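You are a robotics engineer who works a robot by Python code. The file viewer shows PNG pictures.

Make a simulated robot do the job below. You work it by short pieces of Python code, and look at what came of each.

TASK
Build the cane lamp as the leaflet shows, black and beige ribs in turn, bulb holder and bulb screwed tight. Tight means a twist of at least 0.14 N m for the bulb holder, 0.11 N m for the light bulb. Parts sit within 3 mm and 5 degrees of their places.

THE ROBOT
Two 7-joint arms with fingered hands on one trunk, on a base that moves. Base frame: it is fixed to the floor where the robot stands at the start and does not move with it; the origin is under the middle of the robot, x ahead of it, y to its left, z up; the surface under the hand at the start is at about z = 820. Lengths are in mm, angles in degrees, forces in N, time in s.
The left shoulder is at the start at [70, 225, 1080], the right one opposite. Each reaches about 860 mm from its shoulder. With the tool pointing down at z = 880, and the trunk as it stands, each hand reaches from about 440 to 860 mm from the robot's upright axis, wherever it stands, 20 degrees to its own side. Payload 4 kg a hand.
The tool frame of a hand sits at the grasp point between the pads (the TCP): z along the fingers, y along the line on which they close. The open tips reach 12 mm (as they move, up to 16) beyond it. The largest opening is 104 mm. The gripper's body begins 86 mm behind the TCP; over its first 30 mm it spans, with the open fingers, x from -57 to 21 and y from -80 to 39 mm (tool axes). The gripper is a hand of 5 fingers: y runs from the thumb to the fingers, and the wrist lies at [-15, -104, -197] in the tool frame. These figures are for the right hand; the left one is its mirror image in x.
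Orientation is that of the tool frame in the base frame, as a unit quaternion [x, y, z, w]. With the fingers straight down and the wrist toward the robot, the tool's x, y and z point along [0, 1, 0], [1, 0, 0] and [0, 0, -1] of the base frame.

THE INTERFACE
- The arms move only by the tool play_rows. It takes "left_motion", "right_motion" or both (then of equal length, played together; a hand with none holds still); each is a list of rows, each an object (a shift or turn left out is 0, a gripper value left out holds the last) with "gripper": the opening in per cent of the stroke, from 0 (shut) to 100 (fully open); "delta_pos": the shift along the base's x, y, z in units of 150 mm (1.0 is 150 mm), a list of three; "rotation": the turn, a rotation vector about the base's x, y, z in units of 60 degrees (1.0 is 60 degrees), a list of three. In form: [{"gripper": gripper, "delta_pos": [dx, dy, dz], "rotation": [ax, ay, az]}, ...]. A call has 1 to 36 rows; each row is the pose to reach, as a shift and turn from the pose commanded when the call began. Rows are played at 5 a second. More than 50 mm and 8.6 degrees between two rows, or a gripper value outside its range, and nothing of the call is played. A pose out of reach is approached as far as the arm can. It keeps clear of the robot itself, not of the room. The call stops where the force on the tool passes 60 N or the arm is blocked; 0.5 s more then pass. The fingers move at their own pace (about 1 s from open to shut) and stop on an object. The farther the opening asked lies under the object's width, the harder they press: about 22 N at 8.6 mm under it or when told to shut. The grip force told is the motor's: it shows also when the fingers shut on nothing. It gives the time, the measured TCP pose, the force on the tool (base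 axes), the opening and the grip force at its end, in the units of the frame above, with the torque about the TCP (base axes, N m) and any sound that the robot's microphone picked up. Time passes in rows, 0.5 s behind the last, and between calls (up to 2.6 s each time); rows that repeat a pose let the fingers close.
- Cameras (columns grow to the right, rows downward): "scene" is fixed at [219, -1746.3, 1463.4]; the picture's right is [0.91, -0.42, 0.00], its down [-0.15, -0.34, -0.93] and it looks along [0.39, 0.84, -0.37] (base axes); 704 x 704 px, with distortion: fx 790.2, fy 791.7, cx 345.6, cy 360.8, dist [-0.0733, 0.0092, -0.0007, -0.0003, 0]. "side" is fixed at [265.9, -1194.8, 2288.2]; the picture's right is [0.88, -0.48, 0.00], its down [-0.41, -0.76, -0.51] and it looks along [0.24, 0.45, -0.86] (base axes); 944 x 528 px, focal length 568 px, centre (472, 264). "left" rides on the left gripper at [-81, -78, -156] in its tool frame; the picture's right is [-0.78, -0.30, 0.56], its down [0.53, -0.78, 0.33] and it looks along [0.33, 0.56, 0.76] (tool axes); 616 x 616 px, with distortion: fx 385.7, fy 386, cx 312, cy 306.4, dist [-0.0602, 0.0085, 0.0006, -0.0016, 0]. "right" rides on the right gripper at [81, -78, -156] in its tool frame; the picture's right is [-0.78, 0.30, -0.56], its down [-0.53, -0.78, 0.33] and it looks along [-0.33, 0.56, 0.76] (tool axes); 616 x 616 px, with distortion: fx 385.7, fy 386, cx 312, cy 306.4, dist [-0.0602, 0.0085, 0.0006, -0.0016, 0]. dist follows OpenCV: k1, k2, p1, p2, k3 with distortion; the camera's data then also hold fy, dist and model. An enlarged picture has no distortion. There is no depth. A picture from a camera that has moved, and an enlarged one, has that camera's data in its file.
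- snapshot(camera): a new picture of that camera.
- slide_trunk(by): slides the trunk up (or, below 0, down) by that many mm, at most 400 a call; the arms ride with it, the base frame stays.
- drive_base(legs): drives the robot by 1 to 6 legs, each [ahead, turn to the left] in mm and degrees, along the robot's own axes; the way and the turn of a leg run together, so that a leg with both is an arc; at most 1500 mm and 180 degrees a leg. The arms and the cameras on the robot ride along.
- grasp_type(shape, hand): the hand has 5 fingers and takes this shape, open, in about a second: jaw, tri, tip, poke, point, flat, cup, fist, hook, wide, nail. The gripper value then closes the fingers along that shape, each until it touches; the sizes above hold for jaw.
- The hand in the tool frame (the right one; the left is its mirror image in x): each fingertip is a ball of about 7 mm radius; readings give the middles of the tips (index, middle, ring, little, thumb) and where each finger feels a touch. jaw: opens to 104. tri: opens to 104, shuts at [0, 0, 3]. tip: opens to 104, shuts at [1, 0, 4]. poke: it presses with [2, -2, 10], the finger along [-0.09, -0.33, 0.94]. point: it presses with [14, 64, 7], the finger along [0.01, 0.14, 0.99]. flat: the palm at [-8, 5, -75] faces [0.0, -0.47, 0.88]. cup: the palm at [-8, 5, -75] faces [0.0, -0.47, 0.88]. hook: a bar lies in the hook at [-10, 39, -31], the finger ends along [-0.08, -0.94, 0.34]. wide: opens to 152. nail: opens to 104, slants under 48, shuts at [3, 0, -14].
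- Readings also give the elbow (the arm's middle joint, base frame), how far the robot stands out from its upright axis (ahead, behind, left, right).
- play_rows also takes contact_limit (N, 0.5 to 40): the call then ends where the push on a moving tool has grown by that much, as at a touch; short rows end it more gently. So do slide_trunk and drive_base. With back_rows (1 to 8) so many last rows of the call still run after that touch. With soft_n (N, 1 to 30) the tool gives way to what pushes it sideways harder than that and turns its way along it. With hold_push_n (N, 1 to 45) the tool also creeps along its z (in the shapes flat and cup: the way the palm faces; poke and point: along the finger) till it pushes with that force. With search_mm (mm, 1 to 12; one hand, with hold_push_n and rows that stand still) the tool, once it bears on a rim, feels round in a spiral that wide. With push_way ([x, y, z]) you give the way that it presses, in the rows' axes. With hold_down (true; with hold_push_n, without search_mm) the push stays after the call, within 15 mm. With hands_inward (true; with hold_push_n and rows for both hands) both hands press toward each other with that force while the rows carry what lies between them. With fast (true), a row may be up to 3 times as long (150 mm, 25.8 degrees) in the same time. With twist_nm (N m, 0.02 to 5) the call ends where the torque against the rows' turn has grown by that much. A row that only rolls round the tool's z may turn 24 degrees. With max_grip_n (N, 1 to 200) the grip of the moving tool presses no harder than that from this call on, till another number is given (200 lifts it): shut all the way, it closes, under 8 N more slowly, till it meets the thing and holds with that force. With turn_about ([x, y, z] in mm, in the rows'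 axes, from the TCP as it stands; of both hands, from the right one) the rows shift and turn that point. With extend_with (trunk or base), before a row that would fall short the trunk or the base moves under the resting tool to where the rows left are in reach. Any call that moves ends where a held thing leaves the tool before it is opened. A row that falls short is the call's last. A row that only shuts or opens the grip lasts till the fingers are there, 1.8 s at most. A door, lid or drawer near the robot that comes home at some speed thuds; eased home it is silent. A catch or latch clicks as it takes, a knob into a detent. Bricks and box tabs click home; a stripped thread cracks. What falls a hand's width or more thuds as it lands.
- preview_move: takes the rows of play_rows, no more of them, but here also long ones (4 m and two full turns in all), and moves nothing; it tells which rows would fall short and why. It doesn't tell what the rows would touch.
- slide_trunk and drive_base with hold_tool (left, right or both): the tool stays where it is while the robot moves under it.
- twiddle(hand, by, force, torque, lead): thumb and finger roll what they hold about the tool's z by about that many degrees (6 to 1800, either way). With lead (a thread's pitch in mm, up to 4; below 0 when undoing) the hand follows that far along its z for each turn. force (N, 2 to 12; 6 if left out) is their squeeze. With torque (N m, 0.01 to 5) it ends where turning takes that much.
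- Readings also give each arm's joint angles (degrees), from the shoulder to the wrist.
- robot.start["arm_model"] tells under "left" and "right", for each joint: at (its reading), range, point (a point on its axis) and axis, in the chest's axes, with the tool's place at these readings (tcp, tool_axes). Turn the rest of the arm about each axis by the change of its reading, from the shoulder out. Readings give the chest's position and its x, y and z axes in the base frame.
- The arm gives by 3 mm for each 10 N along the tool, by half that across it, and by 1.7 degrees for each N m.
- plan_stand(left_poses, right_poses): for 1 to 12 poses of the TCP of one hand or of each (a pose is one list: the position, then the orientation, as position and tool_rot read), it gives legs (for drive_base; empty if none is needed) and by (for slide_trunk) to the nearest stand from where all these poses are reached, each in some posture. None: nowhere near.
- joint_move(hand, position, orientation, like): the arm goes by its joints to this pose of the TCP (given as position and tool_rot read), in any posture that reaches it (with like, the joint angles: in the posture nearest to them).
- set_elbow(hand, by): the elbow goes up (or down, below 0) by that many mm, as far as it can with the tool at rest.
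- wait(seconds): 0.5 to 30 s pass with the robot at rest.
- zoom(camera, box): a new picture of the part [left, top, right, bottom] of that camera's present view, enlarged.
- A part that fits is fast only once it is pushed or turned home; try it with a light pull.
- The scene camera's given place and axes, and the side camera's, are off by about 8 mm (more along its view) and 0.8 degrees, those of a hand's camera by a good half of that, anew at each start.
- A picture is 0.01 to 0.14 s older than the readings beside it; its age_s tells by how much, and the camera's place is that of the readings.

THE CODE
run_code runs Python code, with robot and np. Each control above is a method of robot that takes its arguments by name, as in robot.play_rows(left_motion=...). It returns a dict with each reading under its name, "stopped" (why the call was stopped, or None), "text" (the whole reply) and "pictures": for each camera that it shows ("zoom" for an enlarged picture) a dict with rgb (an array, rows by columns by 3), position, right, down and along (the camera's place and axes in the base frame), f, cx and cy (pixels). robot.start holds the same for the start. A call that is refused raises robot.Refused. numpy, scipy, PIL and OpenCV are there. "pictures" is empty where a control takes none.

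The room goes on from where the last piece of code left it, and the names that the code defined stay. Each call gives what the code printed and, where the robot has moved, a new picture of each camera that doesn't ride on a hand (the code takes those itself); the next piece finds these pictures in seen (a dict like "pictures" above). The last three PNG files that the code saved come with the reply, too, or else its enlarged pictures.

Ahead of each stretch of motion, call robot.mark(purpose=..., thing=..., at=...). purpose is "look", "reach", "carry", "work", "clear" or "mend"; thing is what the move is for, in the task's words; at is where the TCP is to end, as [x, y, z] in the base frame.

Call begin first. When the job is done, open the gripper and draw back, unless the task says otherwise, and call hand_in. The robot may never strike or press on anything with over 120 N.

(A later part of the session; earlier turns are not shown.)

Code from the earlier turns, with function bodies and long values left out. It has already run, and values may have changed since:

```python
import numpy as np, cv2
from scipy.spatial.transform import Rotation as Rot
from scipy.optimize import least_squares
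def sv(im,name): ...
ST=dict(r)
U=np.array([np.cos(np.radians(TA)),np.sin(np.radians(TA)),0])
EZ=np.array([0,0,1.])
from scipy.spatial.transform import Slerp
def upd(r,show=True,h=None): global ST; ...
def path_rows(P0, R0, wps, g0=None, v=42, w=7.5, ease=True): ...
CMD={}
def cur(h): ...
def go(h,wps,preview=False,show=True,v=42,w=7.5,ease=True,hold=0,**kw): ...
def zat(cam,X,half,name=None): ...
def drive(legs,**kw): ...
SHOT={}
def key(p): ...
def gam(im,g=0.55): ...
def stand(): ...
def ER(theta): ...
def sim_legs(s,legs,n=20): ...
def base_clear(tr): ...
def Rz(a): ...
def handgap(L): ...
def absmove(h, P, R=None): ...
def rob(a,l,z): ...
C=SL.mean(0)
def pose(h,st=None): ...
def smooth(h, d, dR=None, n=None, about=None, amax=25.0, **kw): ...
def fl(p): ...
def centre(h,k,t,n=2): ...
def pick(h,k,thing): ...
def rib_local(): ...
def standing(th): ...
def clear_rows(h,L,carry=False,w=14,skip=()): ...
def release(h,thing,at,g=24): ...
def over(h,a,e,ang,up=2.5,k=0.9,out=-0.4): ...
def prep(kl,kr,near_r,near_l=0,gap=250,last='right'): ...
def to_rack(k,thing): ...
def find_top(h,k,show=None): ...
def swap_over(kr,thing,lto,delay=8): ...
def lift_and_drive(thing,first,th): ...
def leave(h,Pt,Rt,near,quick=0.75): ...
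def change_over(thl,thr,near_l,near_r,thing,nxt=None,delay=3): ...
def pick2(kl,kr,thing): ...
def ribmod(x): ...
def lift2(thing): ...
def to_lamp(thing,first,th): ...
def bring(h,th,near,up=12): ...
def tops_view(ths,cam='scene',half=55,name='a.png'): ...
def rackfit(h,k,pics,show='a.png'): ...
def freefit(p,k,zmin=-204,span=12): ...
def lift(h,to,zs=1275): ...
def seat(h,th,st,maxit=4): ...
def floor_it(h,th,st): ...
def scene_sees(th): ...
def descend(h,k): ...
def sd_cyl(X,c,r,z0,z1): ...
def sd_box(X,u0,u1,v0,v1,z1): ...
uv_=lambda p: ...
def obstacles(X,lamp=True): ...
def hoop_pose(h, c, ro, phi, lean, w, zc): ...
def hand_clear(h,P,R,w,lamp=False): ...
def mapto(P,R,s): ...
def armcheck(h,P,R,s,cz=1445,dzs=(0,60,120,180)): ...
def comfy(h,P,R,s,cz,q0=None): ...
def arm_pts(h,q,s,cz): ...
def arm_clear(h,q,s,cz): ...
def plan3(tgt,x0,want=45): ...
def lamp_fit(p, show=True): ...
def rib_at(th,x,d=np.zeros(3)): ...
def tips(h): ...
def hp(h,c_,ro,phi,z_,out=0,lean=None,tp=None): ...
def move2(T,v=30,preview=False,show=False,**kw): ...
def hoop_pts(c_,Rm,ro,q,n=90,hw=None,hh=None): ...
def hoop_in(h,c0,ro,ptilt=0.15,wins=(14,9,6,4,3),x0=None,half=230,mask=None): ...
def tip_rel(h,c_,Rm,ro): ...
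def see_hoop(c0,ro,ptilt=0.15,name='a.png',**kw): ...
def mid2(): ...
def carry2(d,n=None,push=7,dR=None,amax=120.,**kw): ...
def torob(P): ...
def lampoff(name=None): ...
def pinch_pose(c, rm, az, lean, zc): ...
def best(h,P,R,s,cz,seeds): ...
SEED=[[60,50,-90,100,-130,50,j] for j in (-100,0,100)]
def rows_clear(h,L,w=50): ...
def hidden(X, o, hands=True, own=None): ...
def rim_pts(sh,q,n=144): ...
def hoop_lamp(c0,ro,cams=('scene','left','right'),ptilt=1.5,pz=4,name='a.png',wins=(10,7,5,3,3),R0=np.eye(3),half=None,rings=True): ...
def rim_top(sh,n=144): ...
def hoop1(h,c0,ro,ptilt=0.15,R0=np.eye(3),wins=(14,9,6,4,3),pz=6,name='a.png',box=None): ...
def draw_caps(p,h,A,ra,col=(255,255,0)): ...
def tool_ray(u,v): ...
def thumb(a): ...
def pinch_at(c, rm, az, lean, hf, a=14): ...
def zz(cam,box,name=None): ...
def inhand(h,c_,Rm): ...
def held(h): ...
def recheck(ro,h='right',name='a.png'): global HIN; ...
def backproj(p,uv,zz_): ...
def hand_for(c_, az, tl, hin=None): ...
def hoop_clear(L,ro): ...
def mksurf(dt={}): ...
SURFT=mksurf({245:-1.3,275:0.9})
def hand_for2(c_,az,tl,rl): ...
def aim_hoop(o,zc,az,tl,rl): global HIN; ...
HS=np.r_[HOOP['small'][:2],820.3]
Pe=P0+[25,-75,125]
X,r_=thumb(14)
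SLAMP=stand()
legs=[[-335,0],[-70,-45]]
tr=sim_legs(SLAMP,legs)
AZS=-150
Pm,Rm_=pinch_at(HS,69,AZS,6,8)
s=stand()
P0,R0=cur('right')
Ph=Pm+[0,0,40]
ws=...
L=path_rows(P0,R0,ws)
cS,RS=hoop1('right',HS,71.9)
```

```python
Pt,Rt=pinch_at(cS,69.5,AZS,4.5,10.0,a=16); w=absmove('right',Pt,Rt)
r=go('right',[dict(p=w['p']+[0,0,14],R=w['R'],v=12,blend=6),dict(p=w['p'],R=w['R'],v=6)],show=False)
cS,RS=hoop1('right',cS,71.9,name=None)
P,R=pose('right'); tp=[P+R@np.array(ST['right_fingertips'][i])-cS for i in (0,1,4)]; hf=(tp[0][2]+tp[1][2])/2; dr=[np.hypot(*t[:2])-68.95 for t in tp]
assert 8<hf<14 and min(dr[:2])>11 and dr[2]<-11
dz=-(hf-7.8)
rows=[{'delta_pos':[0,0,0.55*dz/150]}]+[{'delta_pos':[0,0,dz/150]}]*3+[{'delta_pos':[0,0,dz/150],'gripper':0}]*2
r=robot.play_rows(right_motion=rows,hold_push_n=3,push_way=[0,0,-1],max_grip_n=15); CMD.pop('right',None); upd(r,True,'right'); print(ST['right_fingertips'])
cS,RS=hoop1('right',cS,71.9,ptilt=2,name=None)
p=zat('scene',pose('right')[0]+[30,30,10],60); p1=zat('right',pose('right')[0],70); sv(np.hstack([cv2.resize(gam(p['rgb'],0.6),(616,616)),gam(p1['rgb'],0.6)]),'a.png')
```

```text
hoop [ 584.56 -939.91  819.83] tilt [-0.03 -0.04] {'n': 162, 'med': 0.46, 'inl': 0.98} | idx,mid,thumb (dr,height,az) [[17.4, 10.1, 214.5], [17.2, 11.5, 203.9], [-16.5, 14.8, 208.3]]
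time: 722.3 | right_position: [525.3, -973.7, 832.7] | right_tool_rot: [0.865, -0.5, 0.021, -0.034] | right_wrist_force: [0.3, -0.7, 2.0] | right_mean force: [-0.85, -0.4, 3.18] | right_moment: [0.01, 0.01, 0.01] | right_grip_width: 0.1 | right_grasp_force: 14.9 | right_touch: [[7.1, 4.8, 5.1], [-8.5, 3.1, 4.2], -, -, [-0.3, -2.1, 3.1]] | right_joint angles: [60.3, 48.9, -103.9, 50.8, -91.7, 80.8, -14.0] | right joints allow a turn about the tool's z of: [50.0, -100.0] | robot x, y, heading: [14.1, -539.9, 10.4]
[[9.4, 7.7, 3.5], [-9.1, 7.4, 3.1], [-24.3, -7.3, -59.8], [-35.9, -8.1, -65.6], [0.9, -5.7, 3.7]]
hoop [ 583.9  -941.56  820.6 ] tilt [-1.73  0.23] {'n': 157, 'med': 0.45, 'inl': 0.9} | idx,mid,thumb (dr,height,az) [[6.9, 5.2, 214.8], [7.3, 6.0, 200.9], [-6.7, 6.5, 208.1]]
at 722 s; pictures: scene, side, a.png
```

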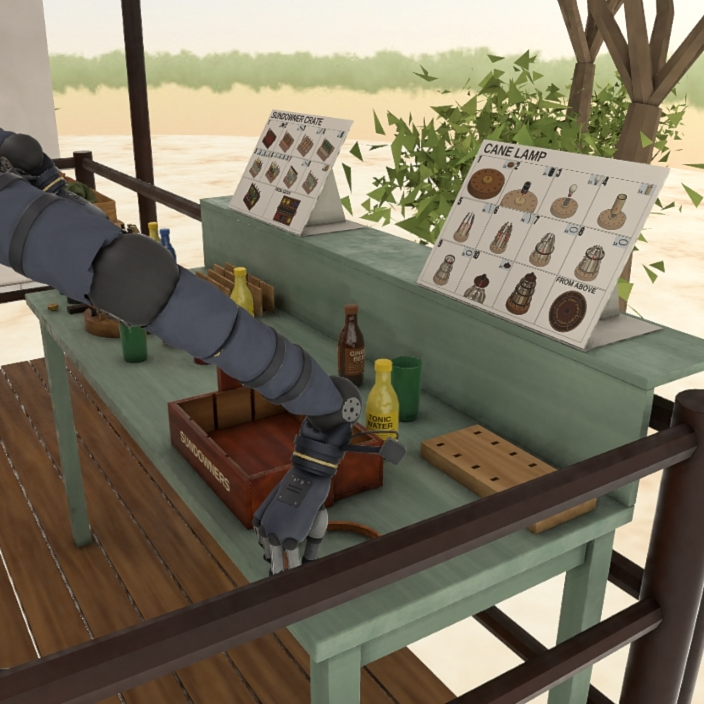

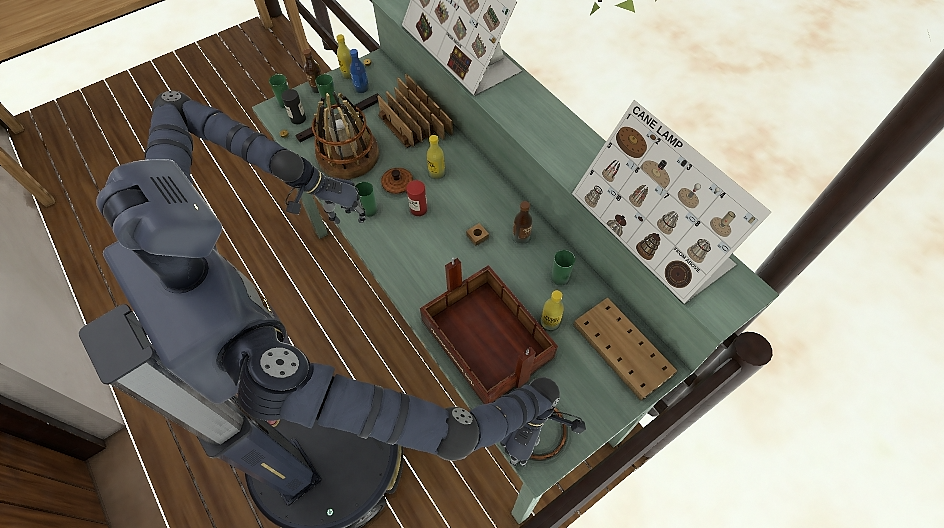

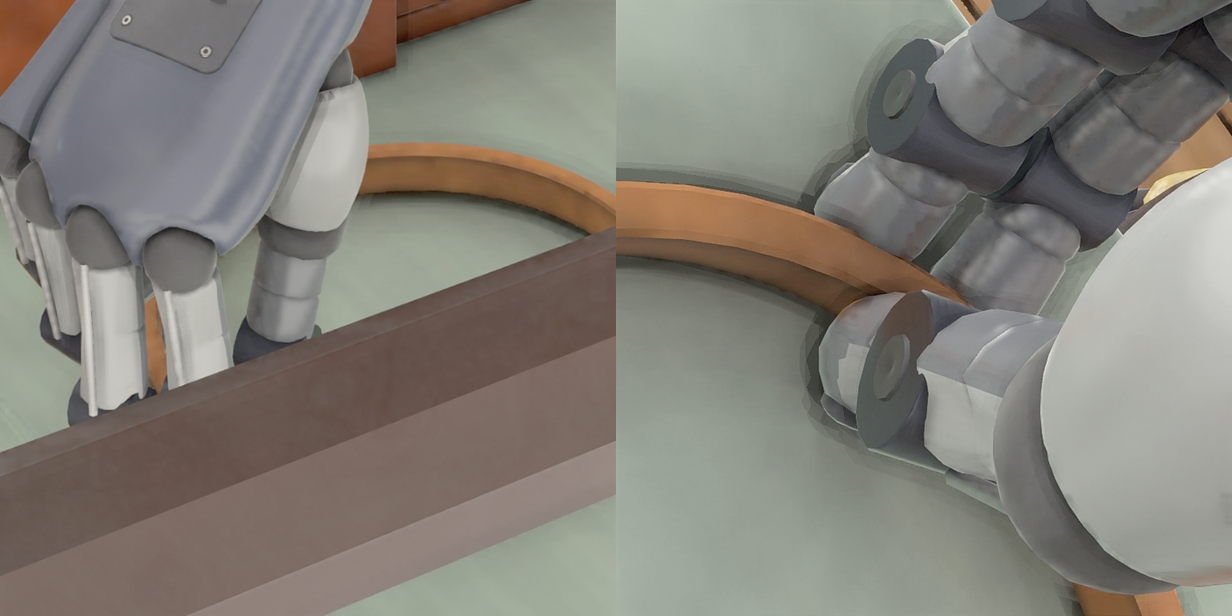

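```python
HIN=inhand('right',cS,RS)
robot.mark(purpose='carry',thing='small hoop',at=fl(pinch_at(np.r_[C[:2],1014],69,-103,4,7)[0]))
r=smooth('right',[-8,-4,40],amax=120); upd(r,True,'right'); print(ST['right_fingertips'])
cS,RS=recheck(71.9,name=None)
s=stand(); AZT=-103-SLAMP[2]+s[2]
Pt,Rt=hand_for(rob(455,-165,1095),AZT,2); print(Pt,best('right',Pt,Rt,s,s[3],SEED))
P0,R0=cur('right')
ws=[dict(p=P0+[-60,10,150],R=R0,blend=60,v=26),dict(p=P0+(Pt-P0)*[.75,.3,0]+[0,0,Pt[2]-P0[2]],R=Rt,blend=70,v=30),dict(p=Pt,R=Rt,v=30)]
L=path_rows(P0,R0,ws); print(len(L),hoop_clear(L,72),min(rows_clear('right',L,6))); print(handgap({'right':L,'left':[(*cur('left'),None)]*len(L)})); go('right',ws,preview=True)
```

```text
time: 724.2 | right_position: [517.5, -977.0, 871.2] | right_tool_rot: [0.866, -0.499, 0.02, -0.035] | right_wrist_force: [0.2, 0.6, -0.2] | right_moment: [0.0, -0.02, 0.02] | right_grip_width: 0.1 | right_grasp_force: 14.5 | right_touch: [[8.0, 4.4, 3.7], [-8.2, 2.6, 4.3], -, -, [0.4, -2.1, 2.8]] | right_joint angles: [64.7, 55.7, -103.8, 61.8, -93.3, 84.3, -10.3] | right joints allow a turn about the tool's z of: [360.0, -100.0] | robot x, y, heading: [14.1, -539.9, 10.4]
[[9.0, 8.2, 3.6], [-9.0, 7.3, 4.3], [-24.0, -4.5, -64.6], [-37.3, -6.6, -69.9], [-0.3, -6.5, 3.1]]
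hoop [ 577.52 -945.58  861.02] tilt [-0.05 -2.03] {'n': 162, 'med': 0.25, 'inl': 1.0} | idx,mid,thumb (dr,height,az) [[7.6, 7.8, 214.5], [7.4, 7.5, 201.0], [-7.2, 9.2, 207.0]]
in hand [  3.12 -67.58  15.38] was [  3.14 -66.96  16.33] lean 2.95 roll -1.12
[ 432.96 -656.2  1104.55] (11, 0, [91, 40, -99, 108, -69, 104, 46])
19 [(50, 'post'), (50, 'post'), (51, 'post'), (53, 'post'), (55, 'post'), (55, 'post'), (51, 'post'), (45, 'post'), (49, 'post'), (47, 'stud'), (51, 'stud'), (56, 'stud'), (62, 'stud'), (72, 'stud'), (86, 'stud'), (105, 'stud'), (106, 'stud'), (88, 'stud'), (82, 'stud')] (69, 'post')
259
19 rows; every row is in reach
right fingertips at the last pose, as now bent (base frame): [[432.0, -668.0, 1100.0], [423.0, -653.0, 1101.0], [420.0, -637.0, 1171.0], [414.0, -627.0, 1176.0], [440.0, -653.0, 1103.0]]
at 724 s; pictures: scene, side, 1992_zoom.png
```

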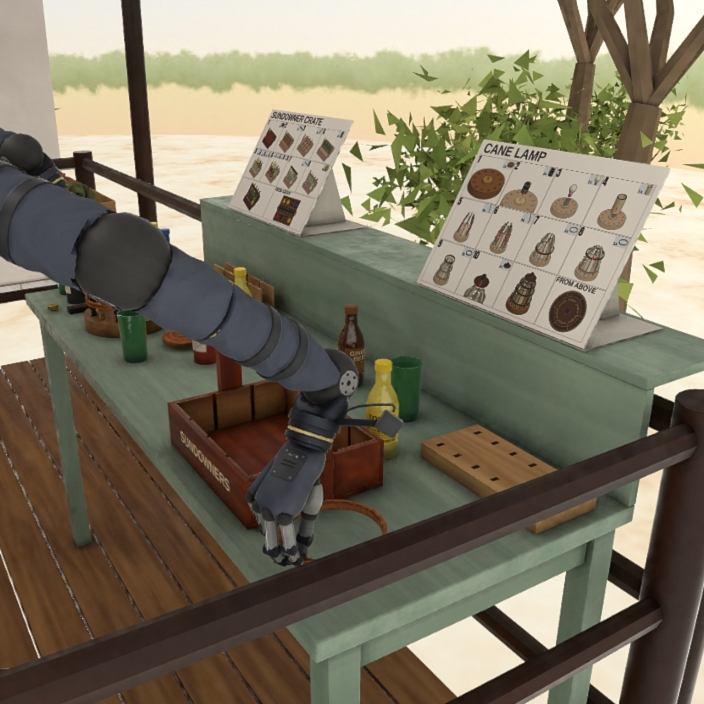

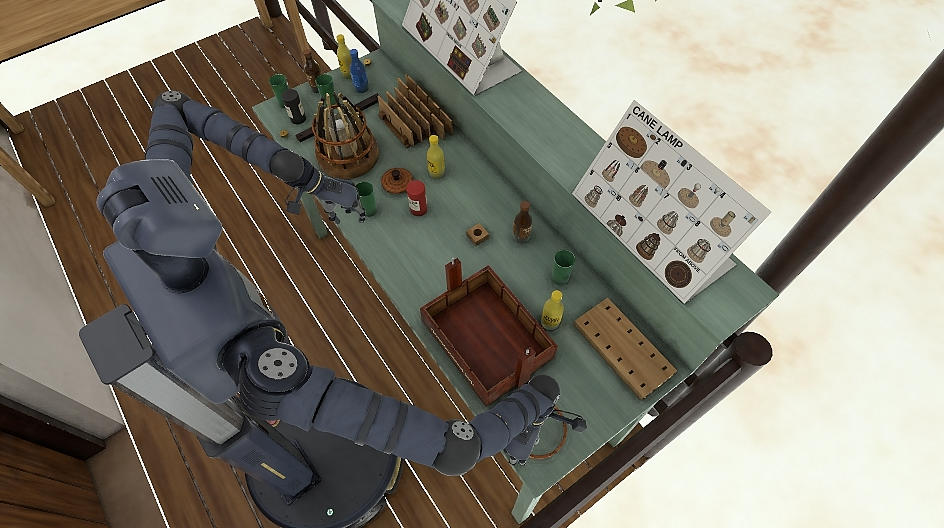

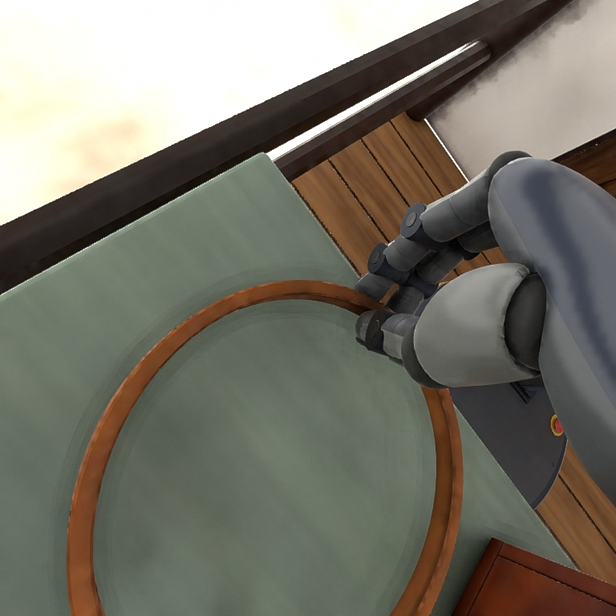

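```python
Pt,Rt=hand_for(rob(455,-150,1090),AZT,2)
ws=[dict(p=P0+[-60,10,150],R=R0,blend=60,v=26),dict(p=P0+(Pt-P0)*[.75,.3,0]+[0,0,Pt[2]-P0[2]],R=Rt,blend=70,v=30),dict(p=Pt,R=Rt,v=30)]
L=path_rows(P0,R0,ws); print(min(hoop_clear(L,72)))
r=go('right',ws); assert not r['stopped']
cS,RS=recheck(71.9,name=None)
s=stand(); fq=lambda x:np.r_[sim_legs(s,[[x[0],x[1]],[x[2],SLAMP[2]-s[2]-x[1]]])[-1][:2]-np.array(SLAMP[:2])+6*U[:2],0.3*(SLAMP[2]-s[2]-x[1]),0.01*(x[0]-70)]
x_=least_squares(fq,[70,45,335]).x; legs=[[round(float(x_[0]),1),round(float(x_[1]),1)],[round(float(x_[2]),1),round(float(SLAMP[2]-s[2]-x_[1]),1)]]; tr=sim_legs(s,legs); print(legs,tr[-1],base_clear(tr))
```

```text
(45, 'post')
time: 728.7 | right_position: [430.8, -642.6, 1100.6] | right_tool_rot: [0.883, -0.468, 0.013, -0.041] | right_wrist_force: [-0.3, -0.4, -0.1] | right_moment: [0.03, -0.01, 0.03] | right_grip_width: 0.1 | right_grasp_force: 15.2 | right_touch: [[8.2, 3.7, 4.1], [-9.1, 2.7, 3.5], -, -, [-0.5, -3.1, 2.7]] | right_joint angles: [95.2, 36.9, -104.0, 106.4, -65.9, 100.8, 44.5] | right joints allow a turn about the tool's z of: [140.0, -120.0] | robot x, y, heading: [14.1, -539.9, 10.4]
hoop [ 487.93 -605.24 1090.66] tilt [ 2.09 -1.34] {'n': 161, 'med': 0.41, 'inl': 0.96} | idx,mid,thumb (dr,height,az) [[6.5, 8.2, 216.2], [6.6, 7.7, 202.0], [-7.0, 9.3, 208.9]]
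in hand [  0.9  -67.98  15.17] was [  3.12 -67.58  15.38] lean 2.54 roll 0.03
[[46.1, 45.6], [350.9, -0.2]] [ 248.4  -224.75   55.8 ] (113, 333)
at 729 s; pictures: scene, side, 1998_zoom.png
```

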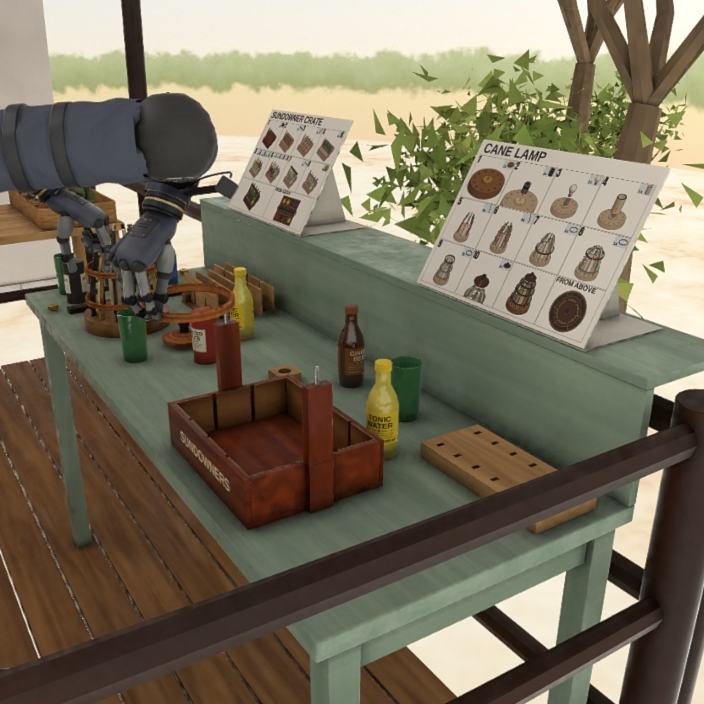

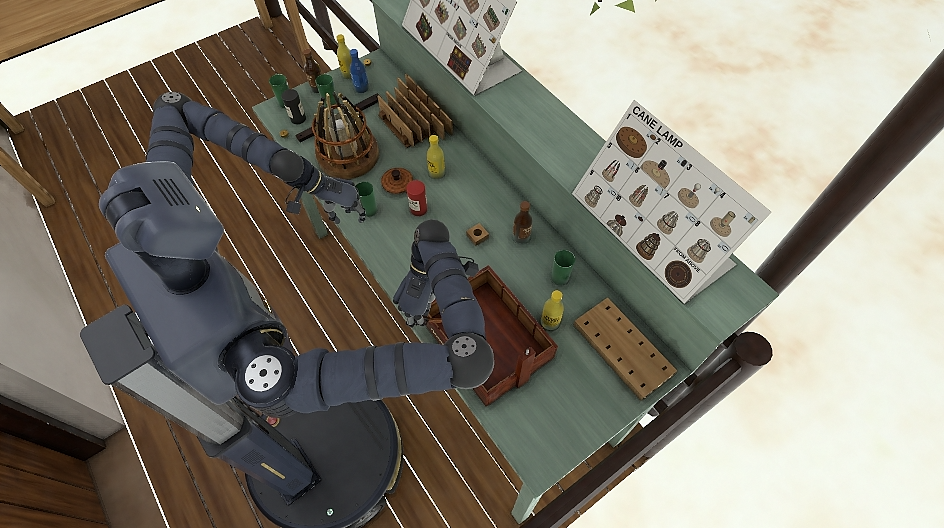

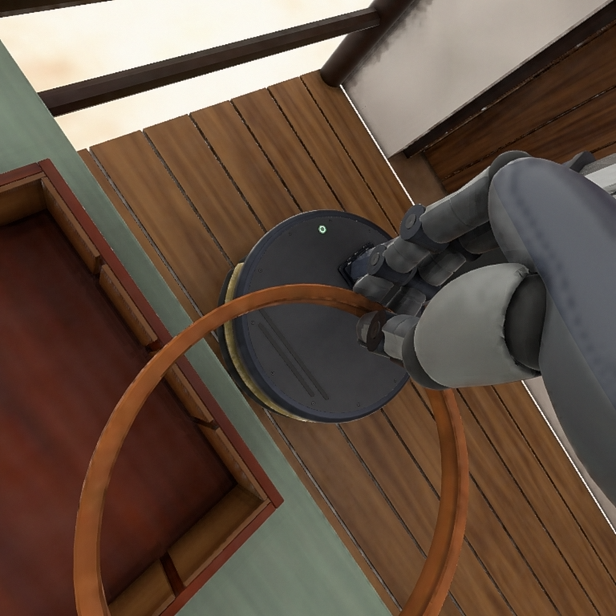

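```python
r=drive(legs); print(stand())
cS,RS=recheck(71.9,name=None)
pL=zat('left',C+[0,0,170],130); pf=zat('left',C+[0,0,40],200); SHOT.pop(key(pf),None); print('lamp in left',lamp_fit(pf)); sv(gam(pL['rgb'],0.75),'a.png')
```

```text
time: 733.2 | left_position: [327.7, 212.0, 1091.5] | left_tool_rot: [0.575, 0.818, -0.002, 0.003] | left_wrist_force: [0.0, -0.6, -0.5] | left_moment: [0.02, 0.01, 0.02] | left_grip_width: 45.6 | left_grasp_force: 0.0 | left_joint angles: [78.9, 68.5, -92.1, 136.3, 55.3, -54.1, 40.8] | right_position: [607.4, 5.9, 1101.4] | right_tool_rot: [0.995, -0.086, -0.004, -0.044] | right_wrist_force: [-0.4, 0.4, -1.0] | right_moment: [0.03, 0.0, 0.02] | right_grip_width: 0.1 | right_grasp_force: 15.4 | right_touch: [[6.4, 3.3, 4.1], [-9.3, 1.4, 4.2], -, -, [-2.5, -2.5, 3.0]] | right_joint angles: [95.1, 36.9, -104.0, 106.4, -65.9, 100.8, 44.5] | robot x, y, heading: [238.8, -224.1, 56.1]
(238.8, -224.1, 56.1, 1349.1)
hoop [ 619.62   74.86 1091.51] tilt [ 2.02 -0.67] {'n': 156, 'med': 0.25, 'inl': 0.95} | idx,mid,thumb (dr,height,az) [[8.1, 8.9, 215.0], [6.8, 7.5, 202.7], [-7.9, 9.4, 209.0]]
in hand [  0.02 -68.2   15.48] was [  0.9  -67.98  15.17] lean 2.99 roll -0.45
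lamp in left (array([-0.47, -0.28,  0.  , -1.4 ]), {'n': 30, 'med': 0.48, 'inl': 0.7})
at 733 s; pictures: scene, side, a.png
```

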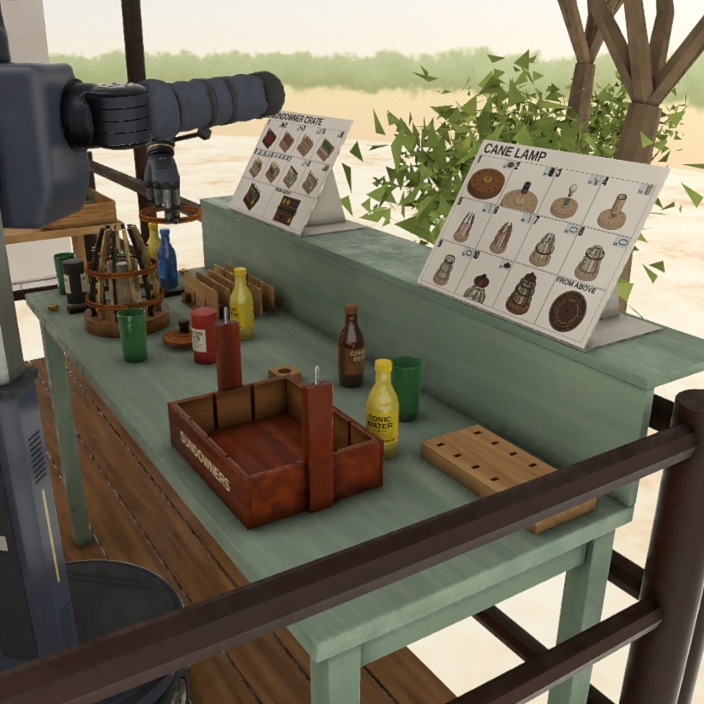

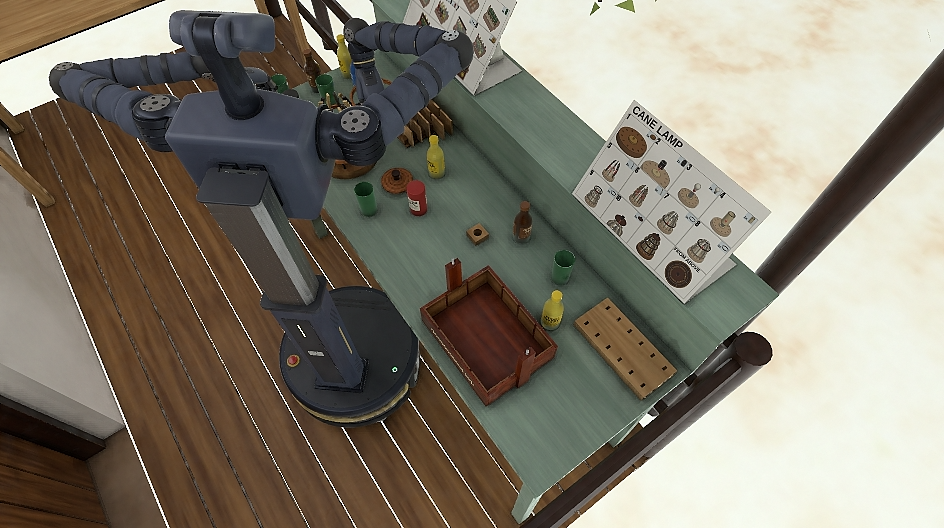

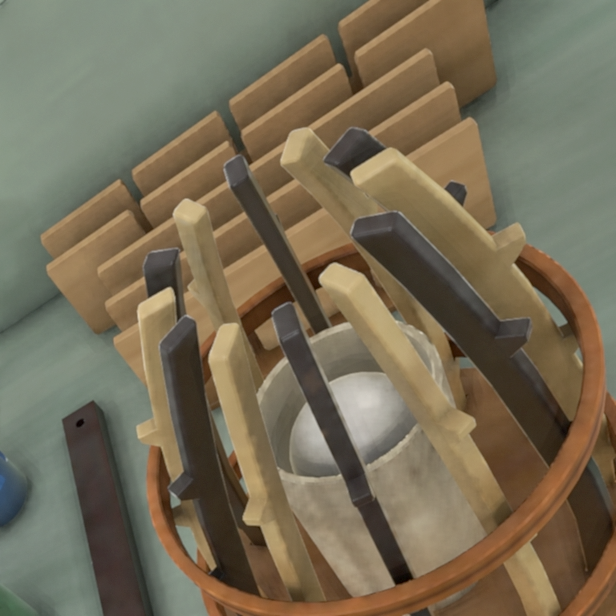

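```python
def hand_for(c_,az,tl,hin=None):
    t_,Rh=HIN if hin is None else hin; n_=Rh[:,2]; pin=np.array([0,0,3.5])-t_; pin-=n_*(pin@n_); pin/=np.linalg.norm(pin)
    Ft=np.array([pin,np.cross(n_,pin),n_]).T; er=ER(az); c1,s1=np.cos(np.radians(tl)),np.sin(np.radians(tl)); e1=c1*er-s1*EZ; e3=s1*er+c1*EZ
    R=np.array([e1,np.cross(e3,e1),e3]).T@Ft.T; return np.array(c_)-R@t_,R
ZS=1014.0
for tl in (1,2.5,4):
    res_=[]
    for az in np.arange(-106,-97,1.):
        out=[]
        for a_ in (6.5,10.5):
            m=1e9
            for dz in range(0,50,3):
                P,R=hand_for2(np.r_[C[:2],ZS+68*np.sin(np.radians(tl))+dz],az,tl,0); X,r_=thumb(a_); dd=SURFT.query(P+X@R.T)[0]-r_; m=min(m,dd.min())
            out.append(round(float(m),1))
        res_.append((out[::-1],float(az)))
    print(tl,max(res_))
AZP,TL,RL_=-102.5,2.5,0
Pa,Ra=hand_for2(np.r_[C[:2],1083],AZP,TL,RL_); P0,R0=cur('right')
ws=[dict(p=Pa,R=Ra,blend=16,v=22),dict(p=Pa+[0,0,-33],R=Ra,v=10)]
L=path_rows(P0,R0,ws); print(len(L),hoop_clear(L,72),[round(float((SURFT.query(p_+X@R_.T)[0]-r_).min()),1) for p_,R_,_ in L])
```

```text
1 ([1.1, 2.3], -103.0)
2.5 ([1.5, 2.7], -103.0)
4 ([1.8, 3.6], -102.0)
11 [(35, 'lamp'), (29, 'lamp'), (27, 'lamp'), (25, 'lamp'), (24, 'lamp'), (23, 'lamp'), (28, 'lamp'), (25, 'lamp'), (21, 'lamp'), (18, 'lamp'), (17, 'lamp')] [118.7, 101.6, 82.8, 65.5, 49.6, 36.1, 26.3, 18.3, 12.9, 9.4, 8.3]
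at 733 s; pictures: none, as the robot has not moved
```

```python
r=go('right',ws); print(ST['right_fingertips'])
c0,R0=held('right'); o=hoop_lamp(c0,71.9,R0=R0,ptilt=3,wins=(14,10,7,5,3,3))
```

```text
time: 735.9 | right_position: [494.1, 88.3, 1058.5] | right_tool_rot: [0.993, -0.109, 0.0, -0.048] | right_wrist_force: [0.0, -0.5, -0.6] | right_moment: [0.02, -0.02, 0.04] | right_grip_width: 0.1 | right_grasp_force: 14.3 | right_touch: [[5.9, 2.7, 4.4], [-8.3, 1.9, 4.1], -, -, [-1.5, -1.9, 2.4]] | right_joint angles: [88.5, 14.2, -102.8, 92.2, -65.7, 94.4, 54.7] | right joints allow a turn about the tool's z of: [110.0, -240.0] | robot x, y, heading: [238.8, -224.2, 56.1]
[[6.7, 8.0, 2.5], [-9.7, 6.4, 4.2], [-25.4, -4.5, -65.1], [-37.3, -6.6, -69.9], [-1.1, -7.7, 2.9]]
hoop off axis [-0.26  2.46] z 1048.58 tilt [ 2.1  -1.11] | shifts [[0.1, 0.2, 0.1], [1.6, -0.5, 1.4], [-0.7, 1.1, 0.8]] {'n': 787, 'med': 0.5, 'inl': 0.94}
at 736 s; pictures: scene, side, a.png
```

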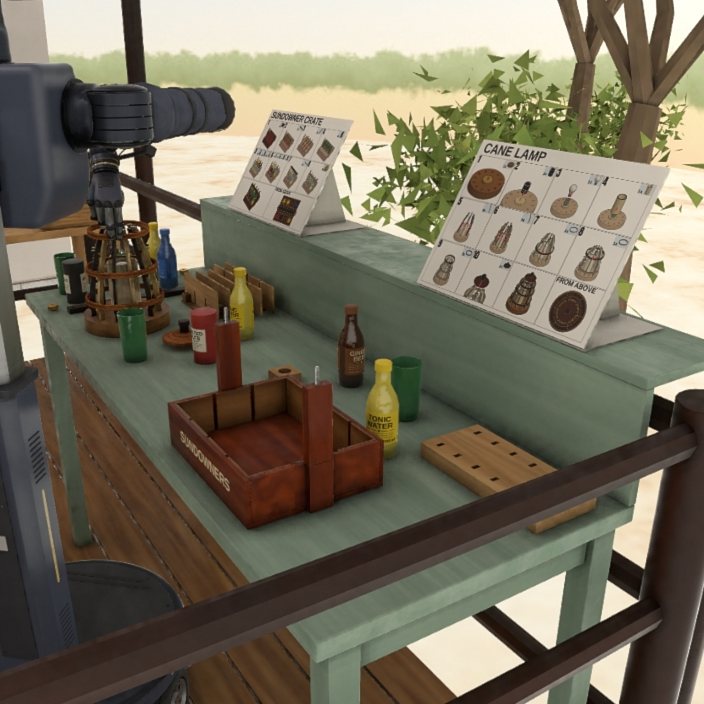

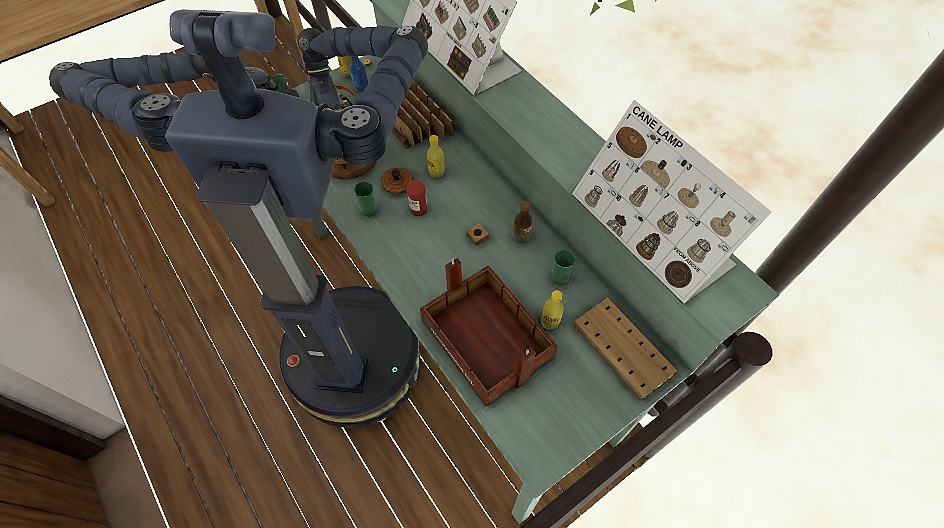

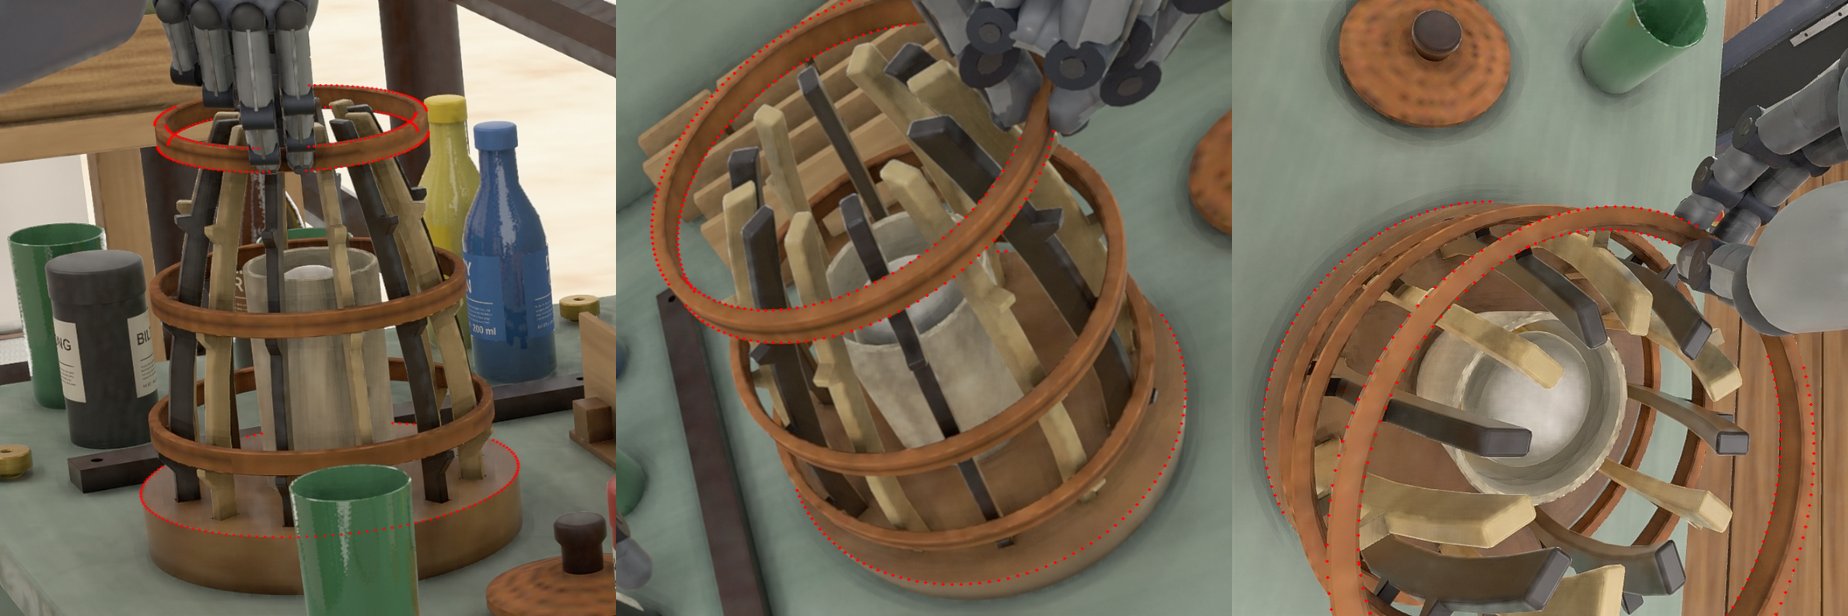

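```python
Pt,Rt=aim_hoop(o,ZS+2.6+4.5,AZP,2.2,0); P,R=pose('right'); print(Pt-P,np.degrees(Rot.from_matrix(Rt@R.T).as_rotvec()))
w=absmove('right',Pt,Rt); P0,R0=cur('right')
r=go('right',[dict(p=np.r_[w['p'][:2],P0[2]-12],R=w['R'],v=6,blend=6),dict(p=w['p'],R=w['R'],v=5)],contact_limit=4)
c0,R0=held('right'); o=hoop_lamp(c0,71.9,R0=R0,ptilt=3)
P,R=pose('right'); X,r_=thumb(7.3); print('thumb clearance',(SURFT.query(P+X@R.T)[0]-r_).min())
sv(np.hstack([gam(zat('right',P+R@[2,-30,-20],110)['rgb'],0.65),gam(zat('left',P+R@[2,-30,-10],70)['rgb'],0.65)]),'b.png')
```

```text
[ -0.01  -2.39 -27.38] [-0.15 -0.31 -0.19]
time: 737.8 | right_position: [495.9, 86.7, 1029.0] | right_tool_rot: [0.993, -0.112, 0.004, -0.045] | right_wrist_force: [0.7, 0.6, -0.2] | right_moment: [-0.06, -0.02, 0.01] | right_grip_width: 0.1 | right_grasp_force: 15.1 | right_touch: [[6.2, 2.3, 4.0], [-9.8, 2.2, 4.3], -, -, [-2.3, -1.2, 3.2]] | right_joint angles: [85.9, 13.5, -104.6, 90.9, -68.0, 92.5, 54.4] | right joints allow a turn about the tool's z of: [110.0, -240.0] | robot x, y, heading: [238.8, -224.2, 56.1]
hoop off axis [0.65 0.35] z 1020.17 tilt [ 1.77 -1.49] | shifts [[0.0, 0.1, 0.2], [1.4, -0.4, 1.2], [-0.1, 0.4, -0.1]] {'n': 688, 'med': 0.49, 'inl': 0.93}
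thumb clearance 2.791696127052832
at 738 s; pictures: scene, side, a.png, b.png
```

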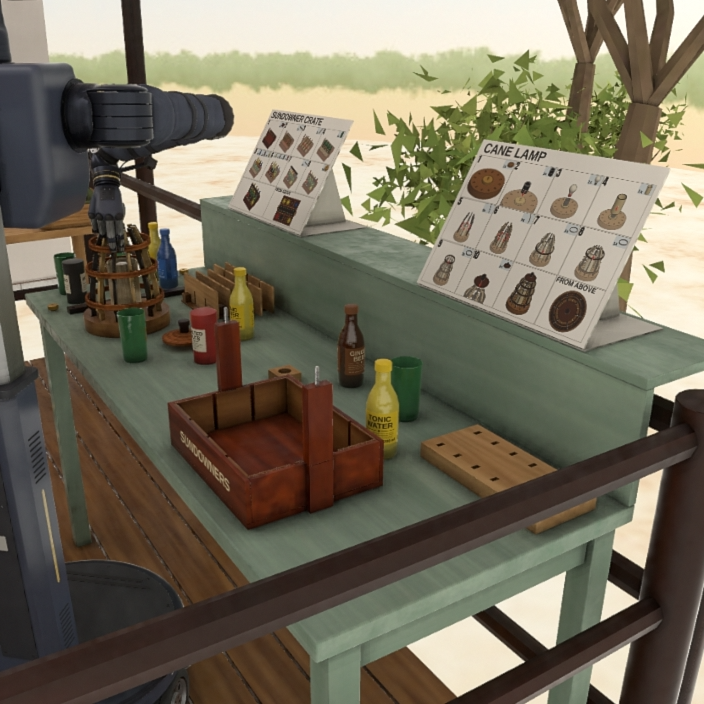

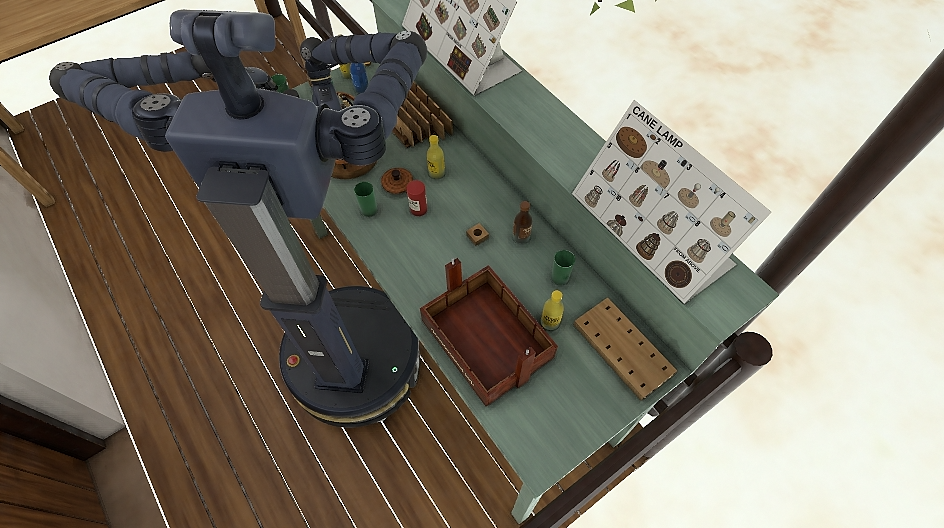

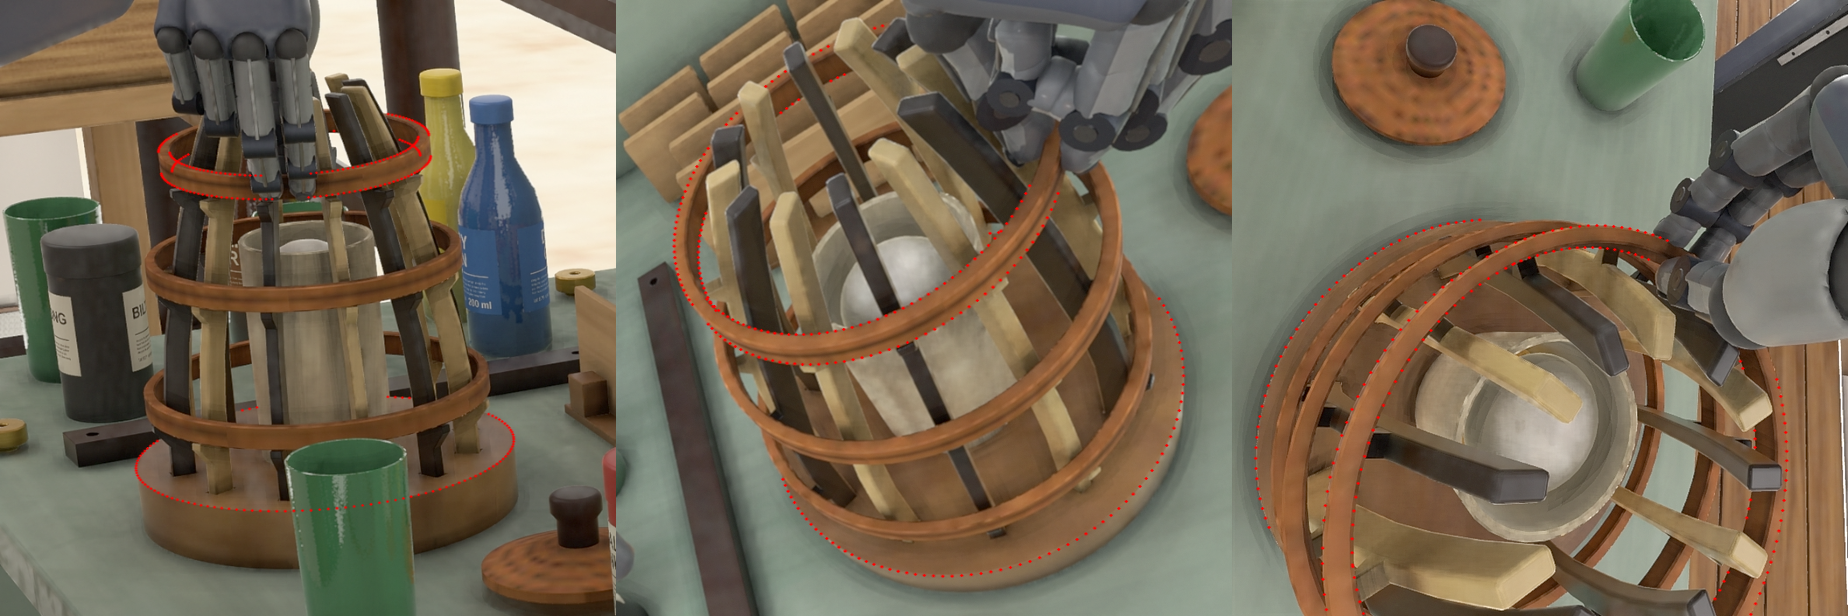

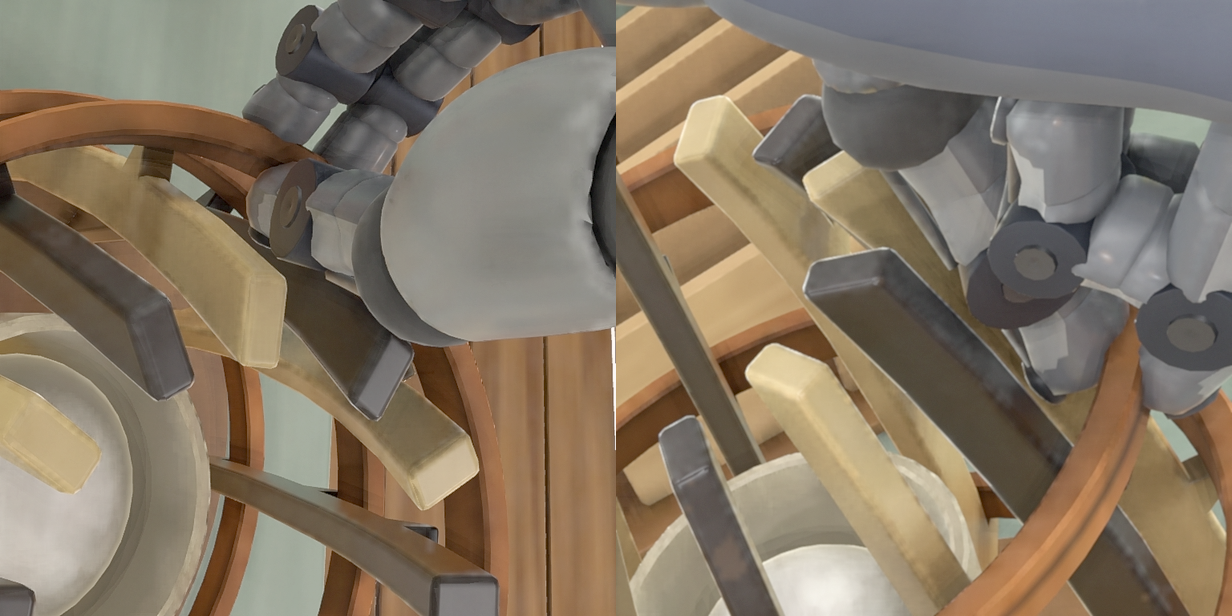

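```python
HIN=inhand('right',o[0]+o[2]['right'],o[1])
r=smooth('right',[-0.4,-0.2,-4.6],n=4); upd(r,True,'right'); print(ST['right_fingertips'])
c0,R0=held('right'); o=hoop_lamp(c0,71.9,R0=R0,ptilt=3)
```

```text
time: 738.7 | right_position: [495.3, 84.0, 1026.0] | right_tool_rot: [0.993, -0.112, 0.004, -0.047] | right_wrist_force: [0.0, -0.3, 0.7] | right_moment: [0.0, 0.02, 0.0] | right_grip_width: 0.1 | right_grasp_force: 15.5 | right_touch: [[6.2, 2.6, 4.3], [-9.3, 2.3, 3.7], -, -, [-2.5, -2.1, 2.6]] | right_joint angles: [85.6, 13.6, -104.8, 91.0, -68.3, 92.1, 54.4] | right joints allow a turn about the tool's z of: [110.0, -240.0] | robot x, y, heading: [238.8, -224.2, 56.1]
[[6.7, 8.0, 2.5], [-9.7, 6.4, 4.2], [-25.4, -4.5, -65.1], [-37.3, -6.6, -69.9], [-1.1, -7.7, 2.9]]
hoop off axis [ 0.3 -0.5] z 1017.02 tilt [ 1.85 -1.48] | shifts [[-0.0, 0.2, 0.1], [1.8, -0.5, 0.8], [0.9, -1.7, -0.1]] {'n': 674, 'med': 0.47, 'inl': 0.96}
at 739 s; pictures: scene, side, a.png
```

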